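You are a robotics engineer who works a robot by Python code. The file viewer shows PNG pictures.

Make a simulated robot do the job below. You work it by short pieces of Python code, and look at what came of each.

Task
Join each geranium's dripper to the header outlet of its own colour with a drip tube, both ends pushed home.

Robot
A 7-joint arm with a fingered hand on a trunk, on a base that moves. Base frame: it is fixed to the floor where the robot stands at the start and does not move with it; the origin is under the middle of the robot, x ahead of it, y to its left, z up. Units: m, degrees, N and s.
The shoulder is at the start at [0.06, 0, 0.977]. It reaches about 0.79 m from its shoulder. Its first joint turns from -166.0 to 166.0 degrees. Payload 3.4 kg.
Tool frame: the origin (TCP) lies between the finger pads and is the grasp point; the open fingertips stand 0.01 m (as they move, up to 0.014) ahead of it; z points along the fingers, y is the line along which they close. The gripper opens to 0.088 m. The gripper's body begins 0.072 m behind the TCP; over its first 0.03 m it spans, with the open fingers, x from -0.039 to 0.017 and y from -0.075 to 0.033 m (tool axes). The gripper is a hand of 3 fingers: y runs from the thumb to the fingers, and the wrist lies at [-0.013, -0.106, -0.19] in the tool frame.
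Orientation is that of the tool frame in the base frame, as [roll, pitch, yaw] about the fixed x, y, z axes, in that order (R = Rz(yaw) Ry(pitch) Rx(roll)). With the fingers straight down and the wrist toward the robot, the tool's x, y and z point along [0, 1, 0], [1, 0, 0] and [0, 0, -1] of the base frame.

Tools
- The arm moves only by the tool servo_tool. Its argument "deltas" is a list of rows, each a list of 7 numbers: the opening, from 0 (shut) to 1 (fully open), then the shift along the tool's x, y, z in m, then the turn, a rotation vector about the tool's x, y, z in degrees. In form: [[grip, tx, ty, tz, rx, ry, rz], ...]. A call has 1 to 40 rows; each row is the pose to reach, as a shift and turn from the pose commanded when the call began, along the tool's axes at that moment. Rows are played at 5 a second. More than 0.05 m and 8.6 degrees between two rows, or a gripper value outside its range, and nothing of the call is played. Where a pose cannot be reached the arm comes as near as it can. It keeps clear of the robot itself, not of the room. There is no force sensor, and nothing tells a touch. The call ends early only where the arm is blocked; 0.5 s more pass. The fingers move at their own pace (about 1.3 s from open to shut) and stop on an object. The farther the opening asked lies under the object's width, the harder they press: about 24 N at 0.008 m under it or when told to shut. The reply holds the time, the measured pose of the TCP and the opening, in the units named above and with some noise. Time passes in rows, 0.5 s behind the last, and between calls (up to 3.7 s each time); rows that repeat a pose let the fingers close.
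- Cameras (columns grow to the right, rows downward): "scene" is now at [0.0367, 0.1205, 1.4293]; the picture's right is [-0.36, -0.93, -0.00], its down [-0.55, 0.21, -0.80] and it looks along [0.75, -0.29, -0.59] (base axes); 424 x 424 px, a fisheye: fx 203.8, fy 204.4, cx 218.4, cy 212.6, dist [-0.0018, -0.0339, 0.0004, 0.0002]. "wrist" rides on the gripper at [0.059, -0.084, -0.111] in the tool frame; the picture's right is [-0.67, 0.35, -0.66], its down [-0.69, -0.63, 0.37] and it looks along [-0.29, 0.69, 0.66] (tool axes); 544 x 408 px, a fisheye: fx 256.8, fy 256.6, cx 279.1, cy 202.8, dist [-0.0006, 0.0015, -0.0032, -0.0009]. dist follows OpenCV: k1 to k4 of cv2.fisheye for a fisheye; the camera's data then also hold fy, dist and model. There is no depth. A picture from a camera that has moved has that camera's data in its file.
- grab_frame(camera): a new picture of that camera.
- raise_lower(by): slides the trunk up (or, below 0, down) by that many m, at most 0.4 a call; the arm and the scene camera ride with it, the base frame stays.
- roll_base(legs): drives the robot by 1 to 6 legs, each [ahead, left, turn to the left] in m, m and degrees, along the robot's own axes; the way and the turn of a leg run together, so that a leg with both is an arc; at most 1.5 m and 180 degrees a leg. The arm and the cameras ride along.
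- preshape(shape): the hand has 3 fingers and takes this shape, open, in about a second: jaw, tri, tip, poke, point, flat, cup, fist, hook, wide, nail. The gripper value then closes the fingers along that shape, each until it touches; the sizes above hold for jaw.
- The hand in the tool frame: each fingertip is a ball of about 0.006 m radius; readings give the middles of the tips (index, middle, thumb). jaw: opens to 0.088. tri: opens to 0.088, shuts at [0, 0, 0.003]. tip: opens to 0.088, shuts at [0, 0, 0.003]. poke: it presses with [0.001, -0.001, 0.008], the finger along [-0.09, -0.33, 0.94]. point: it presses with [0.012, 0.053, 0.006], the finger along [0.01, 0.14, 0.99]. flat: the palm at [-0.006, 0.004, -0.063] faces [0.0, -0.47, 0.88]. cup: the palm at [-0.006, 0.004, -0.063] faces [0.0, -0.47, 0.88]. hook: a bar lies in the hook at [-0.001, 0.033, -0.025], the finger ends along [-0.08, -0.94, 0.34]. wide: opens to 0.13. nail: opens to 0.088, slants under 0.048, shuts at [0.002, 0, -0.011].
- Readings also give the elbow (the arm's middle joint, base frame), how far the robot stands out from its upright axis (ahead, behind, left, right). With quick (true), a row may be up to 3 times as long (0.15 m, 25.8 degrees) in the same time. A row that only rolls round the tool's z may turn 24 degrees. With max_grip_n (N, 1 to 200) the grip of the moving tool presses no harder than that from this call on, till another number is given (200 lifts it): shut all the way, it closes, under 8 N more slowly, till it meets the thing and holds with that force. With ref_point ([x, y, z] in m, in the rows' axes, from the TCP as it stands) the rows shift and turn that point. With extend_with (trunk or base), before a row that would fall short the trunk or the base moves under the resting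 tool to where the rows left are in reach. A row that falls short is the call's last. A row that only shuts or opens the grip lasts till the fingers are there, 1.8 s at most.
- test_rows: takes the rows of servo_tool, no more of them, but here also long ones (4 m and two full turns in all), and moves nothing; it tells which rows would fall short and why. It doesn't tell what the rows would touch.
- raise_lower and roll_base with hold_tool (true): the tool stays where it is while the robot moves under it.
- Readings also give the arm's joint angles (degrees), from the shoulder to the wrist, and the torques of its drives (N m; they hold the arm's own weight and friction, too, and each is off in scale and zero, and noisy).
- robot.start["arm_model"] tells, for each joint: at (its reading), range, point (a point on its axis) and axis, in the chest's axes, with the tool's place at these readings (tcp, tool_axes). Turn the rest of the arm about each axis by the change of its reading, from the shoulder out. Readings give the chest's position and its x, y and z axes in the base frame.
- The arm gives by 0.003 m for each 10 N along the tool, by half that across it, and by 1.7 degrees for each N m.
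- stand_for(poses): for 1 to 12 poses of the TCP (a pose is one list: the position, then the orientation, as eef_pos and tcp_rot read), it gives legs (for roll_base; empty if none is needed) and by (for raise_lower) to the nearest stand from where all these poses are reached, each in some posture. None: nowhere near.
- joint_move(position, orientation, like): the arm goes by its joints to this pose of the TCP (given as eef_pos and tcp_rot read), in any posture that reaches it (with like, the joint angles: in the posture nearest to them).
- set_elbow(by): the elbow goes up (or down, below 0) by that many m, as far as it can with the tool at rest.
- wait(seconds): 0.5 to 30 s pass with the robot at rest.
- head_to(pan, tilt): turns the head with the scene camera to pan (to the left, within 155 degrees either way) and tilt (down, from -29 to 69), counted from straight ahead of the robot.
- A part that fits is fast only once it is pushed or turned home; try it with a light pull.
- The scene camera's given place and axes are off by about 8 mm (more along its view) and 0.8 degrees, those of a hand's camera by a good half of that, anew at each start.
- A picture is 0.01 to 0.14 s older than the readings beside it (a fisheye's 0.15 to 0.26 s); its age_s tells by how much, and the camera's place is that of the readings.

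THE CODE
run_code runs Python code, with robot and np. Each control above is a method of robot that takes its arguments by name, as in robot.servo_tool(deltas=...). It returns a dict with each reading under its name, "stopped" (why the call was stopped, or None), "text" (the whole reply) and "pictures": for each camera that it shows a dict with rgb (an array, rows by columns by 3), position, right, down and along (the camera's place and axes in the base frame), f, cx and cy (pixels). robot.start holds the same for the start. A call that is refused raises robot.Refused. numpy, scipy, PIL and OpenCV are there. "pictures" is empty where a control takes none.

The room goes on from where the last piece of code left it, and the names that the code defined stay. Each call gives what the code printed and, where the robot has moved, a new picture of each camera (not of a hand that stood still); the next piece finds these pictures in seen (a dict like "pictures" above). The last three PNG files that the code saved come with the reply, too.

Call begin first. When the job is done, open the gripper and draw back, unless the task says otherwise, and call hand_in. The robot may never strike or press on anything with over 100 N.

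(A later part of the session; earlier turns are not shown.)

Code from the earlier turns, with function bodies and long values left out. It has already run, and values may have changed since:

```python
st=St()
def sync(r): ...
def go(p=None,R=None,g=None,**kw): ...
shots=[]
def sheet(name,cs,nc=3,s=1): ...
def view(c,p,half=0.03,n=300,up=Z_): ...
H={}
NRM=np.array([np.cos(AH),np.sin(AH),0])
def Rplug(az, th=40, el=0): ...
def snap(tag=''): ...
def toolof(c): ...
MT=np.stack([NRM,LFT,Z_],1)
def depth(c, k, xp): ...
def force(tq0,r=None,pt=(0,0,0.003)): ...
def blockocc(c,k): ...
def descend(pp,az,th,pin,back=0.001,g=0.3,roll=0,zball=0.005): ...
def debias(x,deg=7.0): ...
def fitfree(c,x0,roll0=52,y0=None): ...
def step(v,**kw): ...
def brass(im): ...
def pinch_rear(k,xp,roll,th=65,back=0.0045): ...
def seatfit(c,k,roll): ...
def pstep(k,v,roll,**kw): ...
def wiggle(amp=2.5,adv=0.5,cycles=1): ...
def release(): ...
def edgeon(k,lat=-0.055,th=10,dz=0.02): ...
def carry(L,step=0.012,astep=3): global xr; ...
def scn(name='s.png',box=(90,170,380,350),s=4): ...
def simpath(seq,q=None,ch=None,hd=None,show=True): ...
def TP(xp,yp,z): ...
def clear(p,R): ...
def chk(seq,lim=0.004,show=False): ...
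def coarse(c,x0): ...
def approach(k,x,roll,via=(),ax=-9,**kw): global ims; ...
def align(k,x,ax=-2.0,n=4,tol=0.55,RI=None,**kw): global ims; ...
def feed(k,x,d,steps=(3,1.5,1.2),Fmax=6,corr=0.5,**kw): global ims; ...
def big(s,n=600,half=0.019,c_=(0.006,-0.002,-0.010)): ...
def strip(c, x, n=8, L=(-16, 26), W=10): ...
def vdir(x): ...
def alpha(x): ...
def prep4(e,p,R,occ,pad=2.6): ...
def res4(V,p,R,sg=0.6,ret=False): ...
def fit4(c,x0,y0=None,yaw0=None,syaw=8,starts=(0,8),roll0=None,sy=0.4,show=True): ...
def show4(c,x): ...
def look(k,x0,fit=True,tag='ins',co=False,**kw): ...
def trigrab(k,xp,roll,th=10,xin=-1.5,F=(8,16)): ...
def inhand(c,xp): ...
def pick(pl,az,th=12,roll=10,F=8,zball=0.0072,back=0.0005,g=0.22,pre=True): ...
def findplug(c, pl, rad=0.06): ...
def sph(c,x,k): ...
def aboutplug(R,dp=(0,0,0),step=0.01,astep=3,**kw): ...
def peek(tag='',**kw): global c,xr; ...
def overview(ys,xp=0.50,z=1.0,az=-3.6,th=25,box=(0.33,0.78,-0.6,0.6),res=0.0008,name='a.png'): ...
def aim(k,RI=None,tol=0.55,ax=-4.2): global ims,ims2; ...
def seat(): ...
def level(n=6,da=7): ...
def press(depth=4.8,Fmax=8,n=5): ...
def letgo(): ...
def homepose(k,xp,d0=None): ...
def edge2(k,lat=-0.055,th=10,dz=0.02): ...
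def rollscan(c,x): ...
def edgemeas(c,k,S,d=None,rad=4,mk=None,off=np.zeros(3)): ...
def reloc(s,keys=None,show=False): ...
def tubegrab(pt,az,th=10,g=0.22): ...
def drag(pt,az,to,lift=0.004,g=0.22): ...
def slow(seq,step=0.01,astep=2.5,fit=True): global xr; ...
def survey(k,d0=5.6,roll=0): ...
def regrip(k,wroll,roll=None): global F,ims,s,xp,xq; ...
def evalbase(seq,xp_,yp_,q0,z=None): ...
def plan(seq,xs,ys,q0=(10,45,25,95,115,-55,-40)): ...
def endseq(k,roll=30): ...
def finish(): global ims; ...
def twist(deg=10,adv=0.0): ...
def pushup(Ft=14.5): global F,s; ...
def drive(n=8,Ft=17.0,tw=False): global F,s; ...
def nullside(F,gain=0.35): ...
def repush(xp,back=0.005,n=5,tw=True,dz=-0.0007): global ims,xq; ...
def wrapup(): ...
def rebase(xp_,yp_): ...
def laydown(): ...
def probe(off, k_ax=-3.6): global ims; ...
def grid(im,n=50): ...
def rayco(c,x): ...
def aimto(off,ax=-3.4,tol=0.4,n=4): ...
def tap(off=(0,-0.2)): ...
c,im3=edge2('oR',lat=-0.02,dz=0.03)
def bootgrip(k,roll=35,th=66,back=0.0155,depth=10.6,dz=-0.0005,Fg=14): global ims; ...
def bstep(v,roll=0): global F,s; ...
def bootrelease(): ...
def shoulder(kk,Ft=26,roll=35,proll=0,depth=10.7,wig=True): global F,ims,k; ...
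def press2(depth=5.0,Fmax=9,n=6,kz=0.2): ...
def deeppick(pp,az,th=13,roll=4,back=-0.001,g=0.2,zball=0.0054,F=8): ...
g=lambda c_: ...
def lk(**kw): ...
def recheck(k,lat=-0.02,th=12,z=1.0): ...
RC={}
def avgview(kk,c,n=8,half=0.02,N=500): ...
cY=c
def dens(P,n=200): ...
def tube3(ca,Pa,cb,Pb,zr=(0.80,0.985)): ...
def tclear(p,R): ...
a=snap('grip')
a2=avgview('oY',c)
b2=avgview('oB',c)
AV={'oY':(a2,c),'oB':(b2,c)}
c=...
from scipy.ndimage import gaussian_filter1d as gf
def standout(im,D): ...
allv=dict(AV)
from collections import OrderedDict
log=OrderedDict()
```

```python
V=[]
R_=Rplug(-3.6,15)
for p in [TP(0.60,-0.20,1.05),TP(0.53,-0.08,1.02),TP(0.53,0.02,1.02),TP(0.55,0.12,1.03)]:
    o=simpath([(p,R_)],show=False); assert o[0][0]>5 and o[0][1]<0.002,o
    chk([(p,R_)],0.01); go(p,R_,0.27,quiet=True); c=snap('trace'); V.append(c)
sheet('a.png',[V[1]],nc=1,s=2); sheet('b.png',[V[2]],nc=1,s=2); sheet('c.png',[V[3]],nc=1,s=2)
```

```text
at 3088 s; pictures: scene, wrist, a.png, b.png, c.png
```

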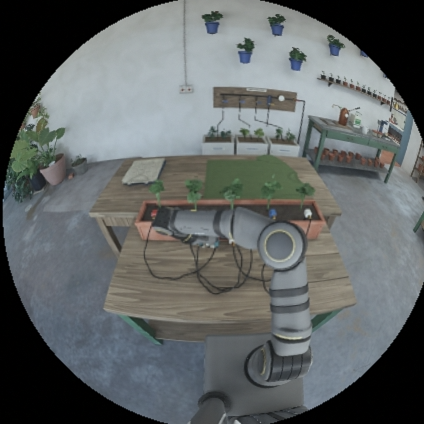

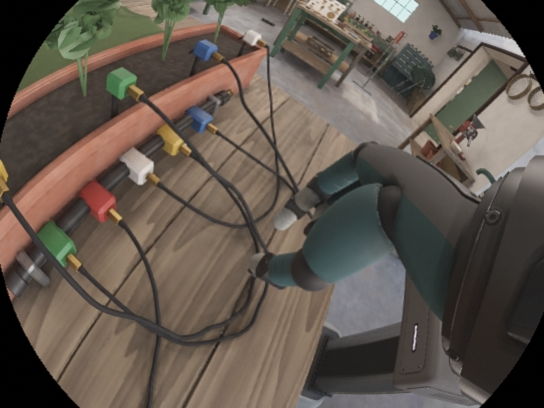

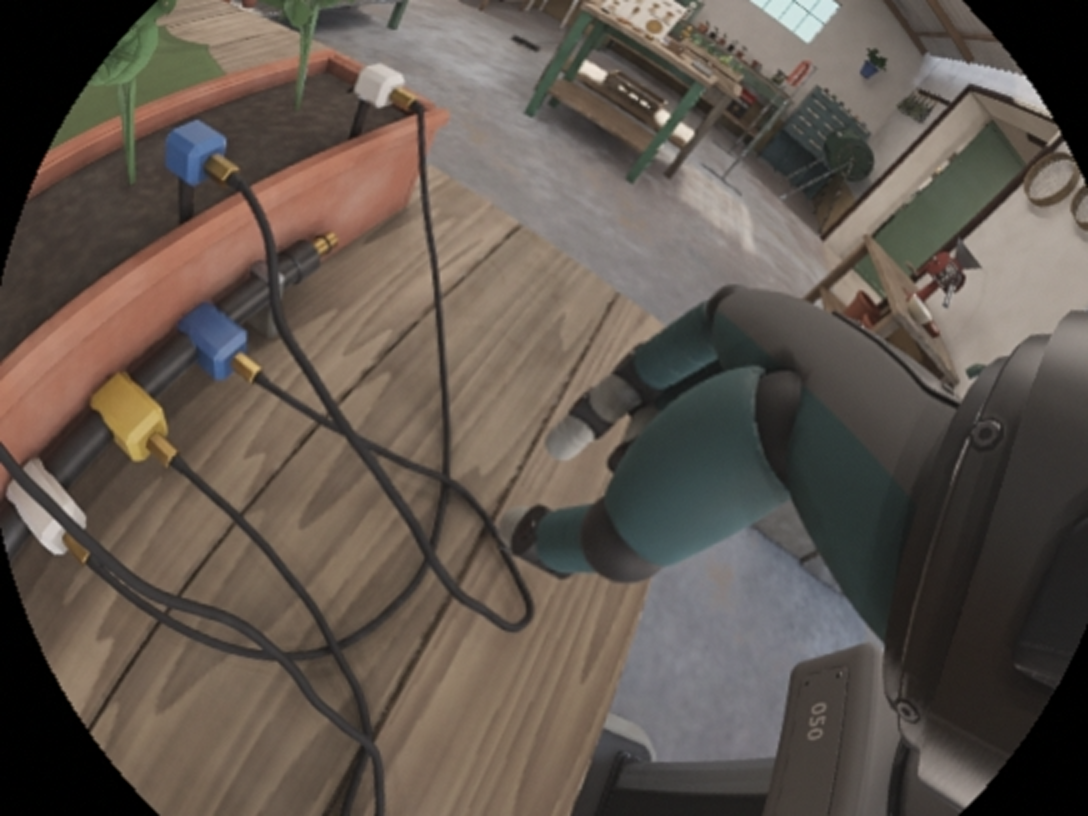

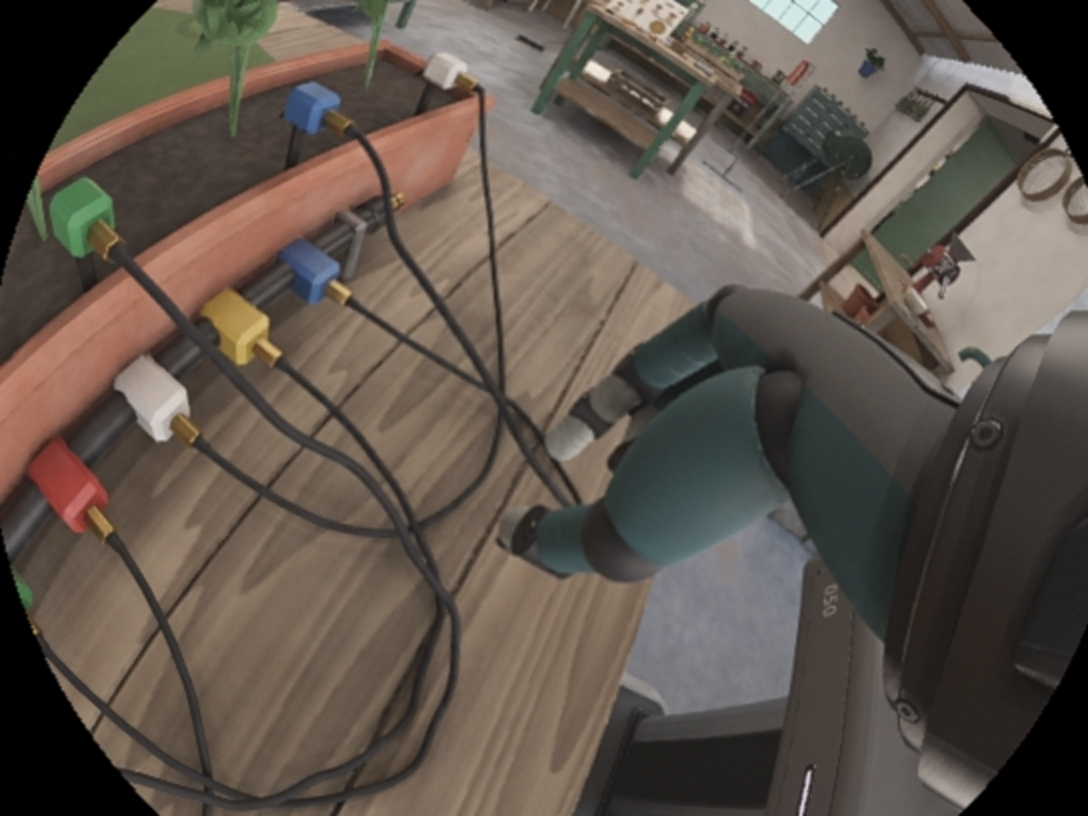

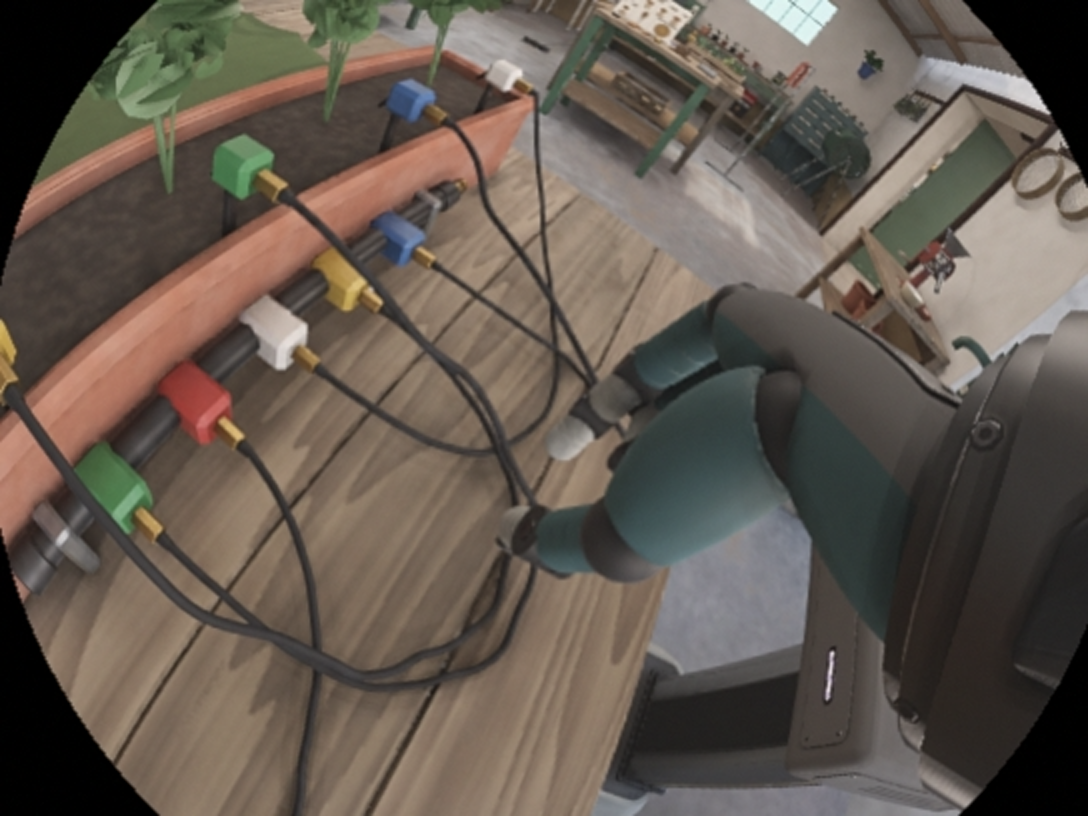

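```python
V2=[]
for p,R_ in [(TP(0.50,0.26,1.03),Rplug(-3.6,15)),(TP(0.47,0.04,0.97),Rplug(-3.6,15))]:
    o=simpath([(p,R_)],show=False); print(o[0][:2]); assert o[0][0]>5 and o[0][1]<0.002
    if p[2]<1.0: go(TP(0.47,0.04,1.03),R_,quiet=True)
    chk([(p,R_)],0.01); go(p,R_,0.27,quiet=True); c=snap('trace'); V2.append(c)
ims_=[np.ascontiguousarray(view(c_,TP(0.55,0.15,0.83),0.16,700,up=NRM)[0]) for c_ in V2]
sheet('a.png',[V2[0]],nc=1,s=2); sheet('b.png',[V2[1]],nc=1,s=2); sheet('c.png',ims_,nc=2)
```

```text
(np.float64(0.7648148174028933), np.float64(6.280386201066791e-05))
Traceback (most recent call last):
  File "code346", line 3, in <module>
    o=simpath([(p,R_)],show=False); print(o[0][:2]); assert o[0][0]>5 and o[0][1]<0.002
                                                            ^^^^^^^^^^^^^^^^^^^^^^^^^^^
AssertionError
at 3088 s; pictures: none, as the robot has not moved
```

```python
go(TP(0.52,0.06,1.05),Rplug(-3.6,15),quiet=True)
r=rebase(0.06,0.13); sync(r); print((st.p@MT).round(3))
V2=[]
for p,R_ in [(TP(0.50,0.26,1.03),Rplug(-3.6,15)),(TP(0.47,0.04,1.03),Rplug(-3.6,15)),(TP(0.47,0.04,0.97),Rplug(-3.6,15))]:
    o=simpath([(p,R_)],show=False); print(o[0][:2]); assert o[0][0]>4 and o[0][1]<0.002
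    chk([(p,R_)],0.01); go(p,R_,0.27,quiet=True); c=snap('trace'); V2.append(c)
ims_=[np.ascontiguousarray(view(c_,TP(0.55,0.15,0.83),0.16,700,up=NRM)[0]) for c_ in (V2[0],V2[2])]
sheet('a.png',[V2[0]],nc=1,s=2); sheet('b.png',[V2[2]],nc=1,s=2); sheet('c.png',ims_,nc=2)
```

```text
base [0.0701, 0.129, -3.7] table frame 0.0618616966435404 0.1331470633862519 None chest [0.0705, 0.1317, 1.1186]
[0.495 0.257 1.053]
(np.float64(19.540730610469723), np.float64(4.9841749137176356e-06))
(np.float64(15.414246034126961), np.float64(6.196737424088811e-05))
(np.float64(12.65087885116452), np.float64(7.917632588352718e-05))
at 3096 s; pictures: scene, wrist, a.png, b.png, c.png
```

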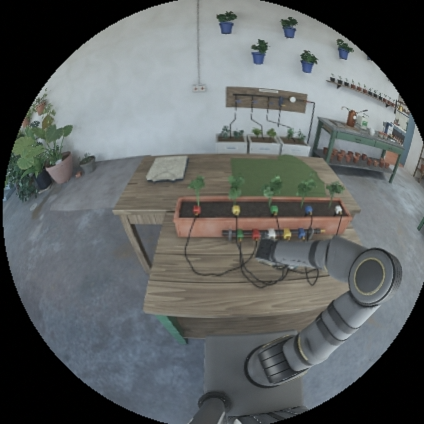

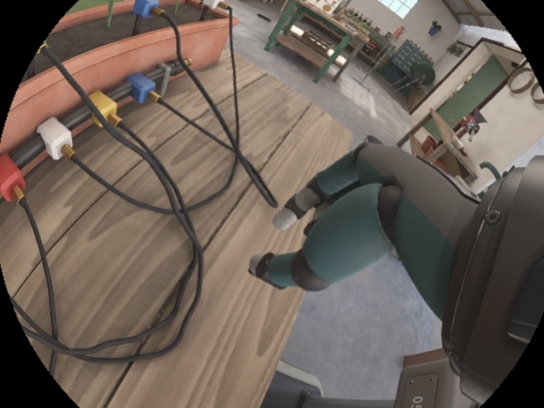

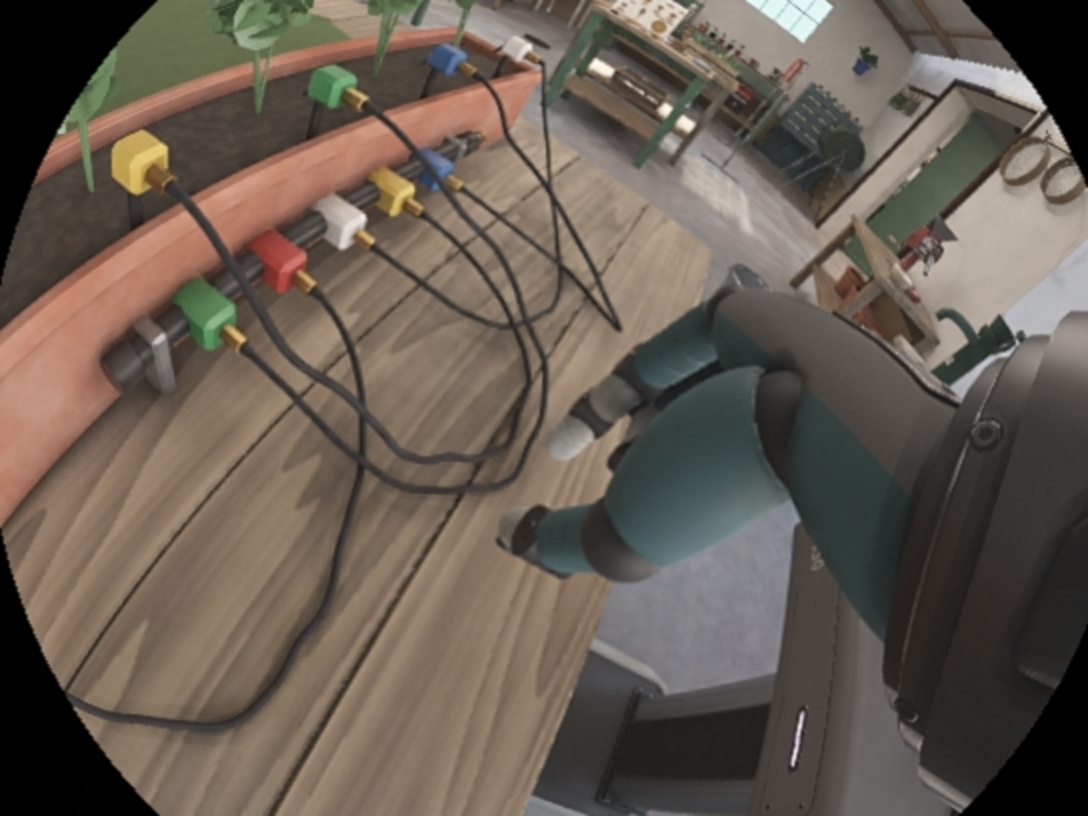

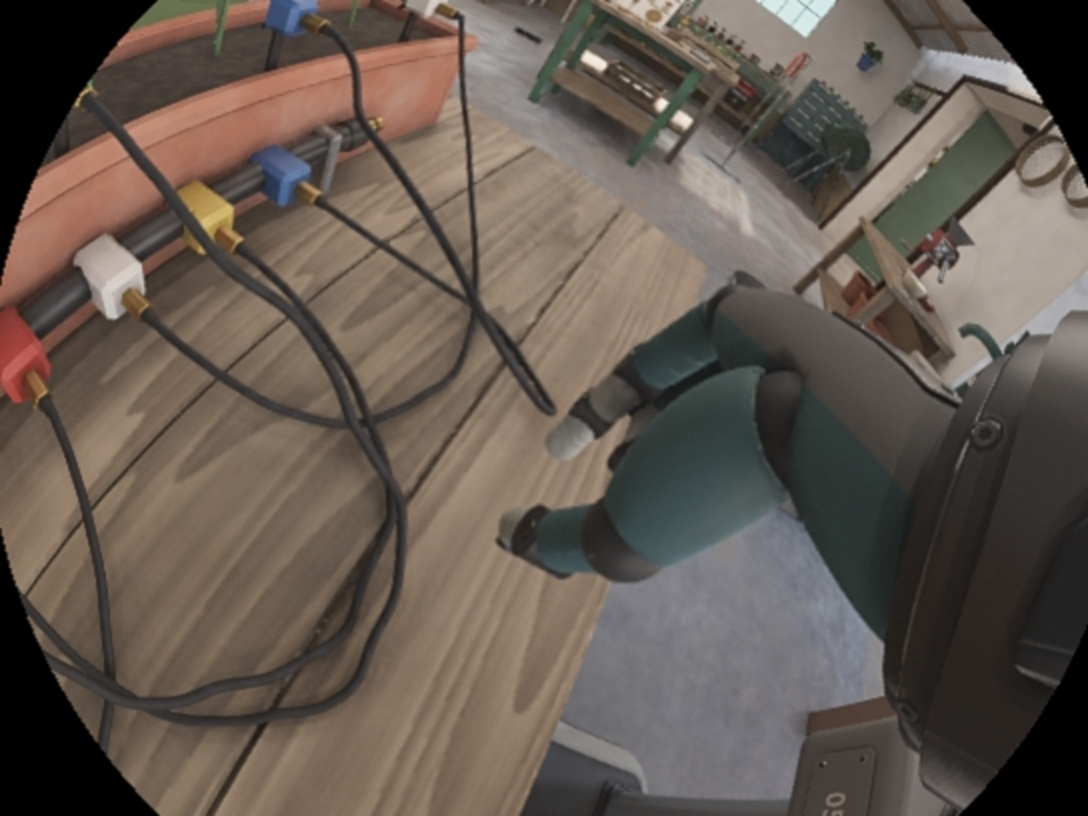

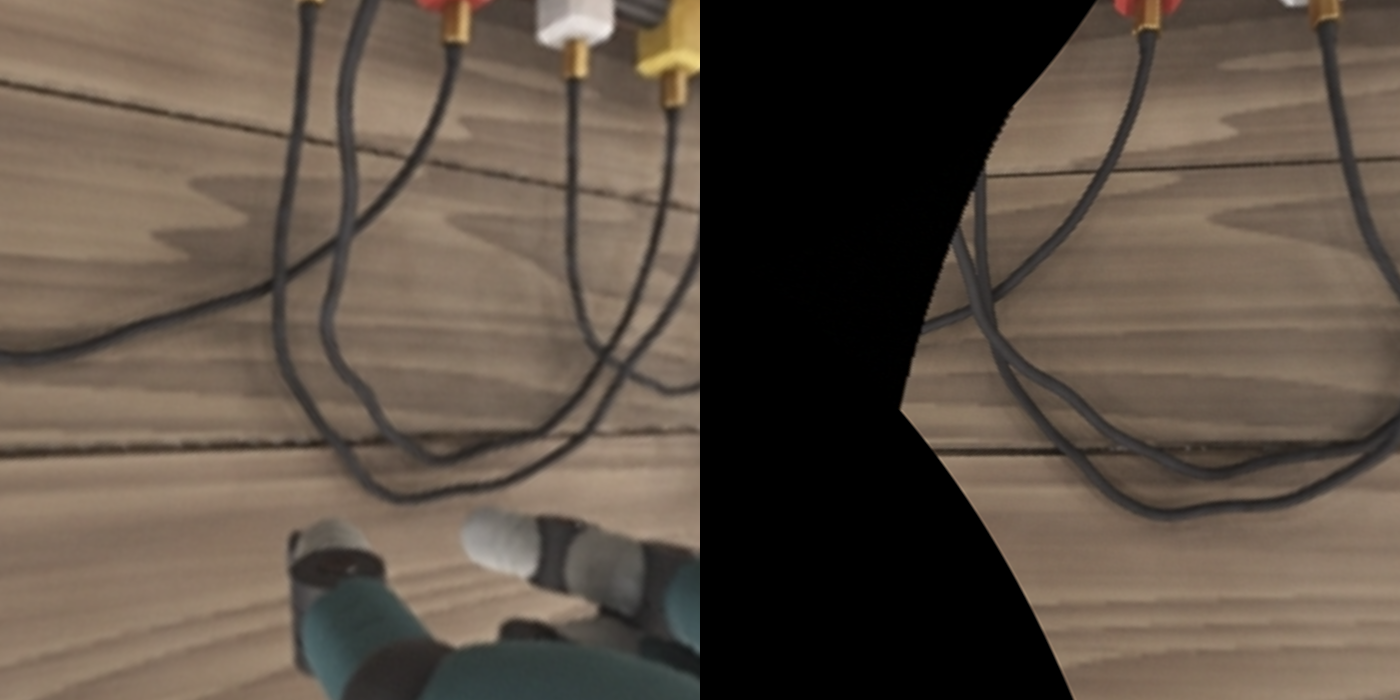

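```python
go(TP(0.50,0.04,1.12),Rplug(-3.6,25),quiet=True)
p=TP(0.46,-0.22,1.16); R_=Rplug(-33.6,25); o=simpath([(p,R_)]); assert o[0][0]>4 and o[0][1]<0.002
go(p,R_,1.0,quiet=True)
r=rebase(-0.03,0.03); sync(r)
robot.wait(seconds=3)
sc=scn('a.png',box=(100,150,380,330),s=4)
s0_=robot.start['pictures']['scene']['rgb']
sheet('b.png',[s0_,sc['rgb']],nc=2,s=1.6)
print(r['text'][:700])
```

```text
[ 0.445 -0.248  1.16 ] margin 24.6 err mm 0.0 [101.  36.  90.  97. 100. -82. -53.]
base [-0.0273, 0.035, -3.8] table frame -0.029443797869617785 0.03321675431183925 None chest [-0.029, 0.0314, 1.1171]
t: 3101.7
eef_pos: [0.3435, -0.3485, 1.1597]
tcp_rot: [179.9, -25.0, -33.5]
width: 0.0878
shape: tip
fingertips: [[0.0002, 0.0495, 0.002], [-0.0076, -0.0029, -0.0399], [-0.0002, -0.0495, 0.0015]]
joint angles: [101.4, 36.6, 90.4, 96.6, 99.4, -81.9, -53.6]
joint torques: [-0.3, -6.13, 3.76, -3.72, -0.48, 0.06, -0.02]
elbow: [0.0236, -0.1305, 1.3291]
trunk travel left (down, up): [-0.591, -0.001]
robot x, y, heading: [-0.0273, 0.035, -3.8]
stands out: [0.465, 0.279, 0.281, 0.409]
chest position: [-0.029, 0.0314, 1.1171]
chest axes: [[0.9979, -0.0645, 0.0007], [0.0645, 0.9979, 0.0003], [-0.0008, -0.0002, 1.0]]
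head pan, tilt: [-0.1, 42.0]
at 3105 s; pictures: scene, wrist, a.png, b.png
```

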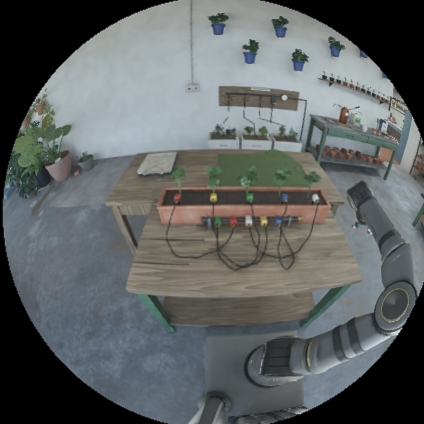

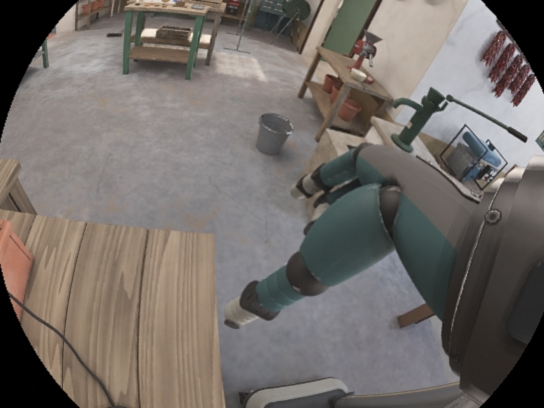

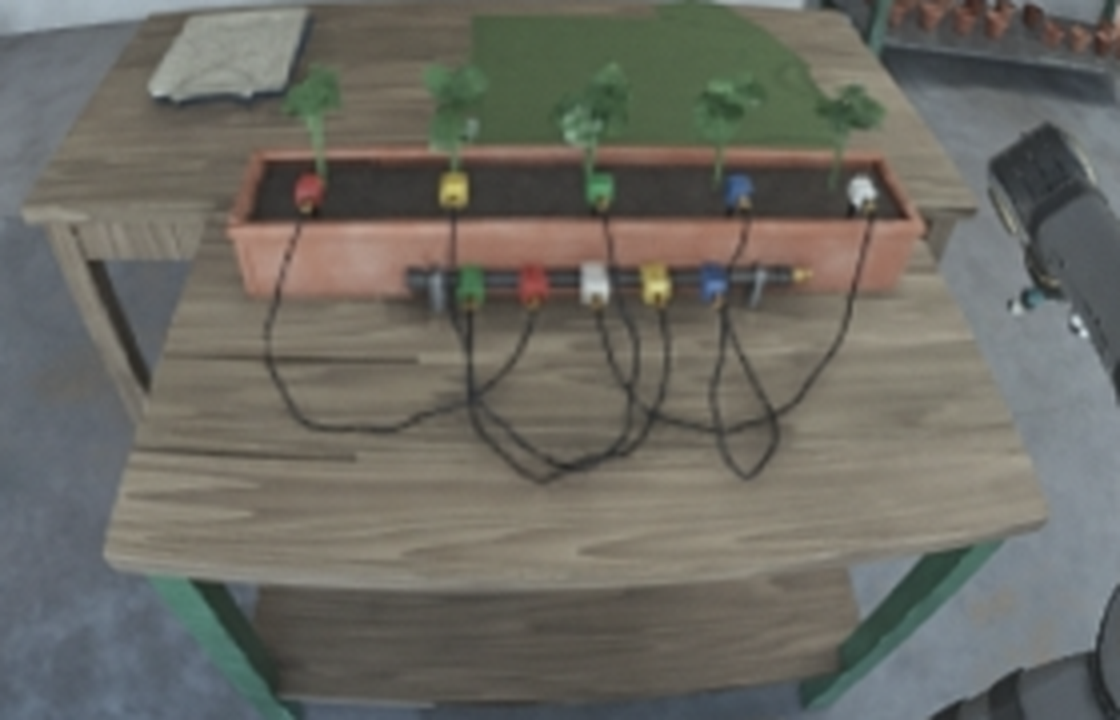

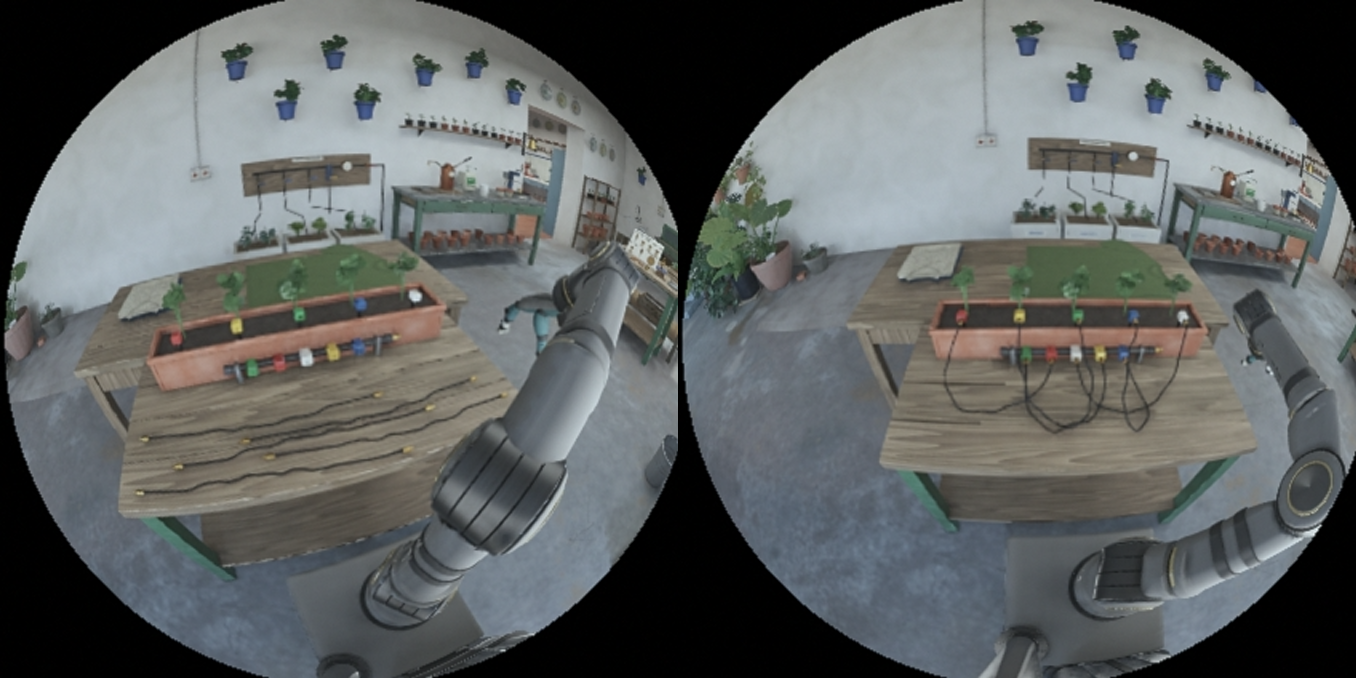

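Request:
hand_in()

```text
Handed in.
```

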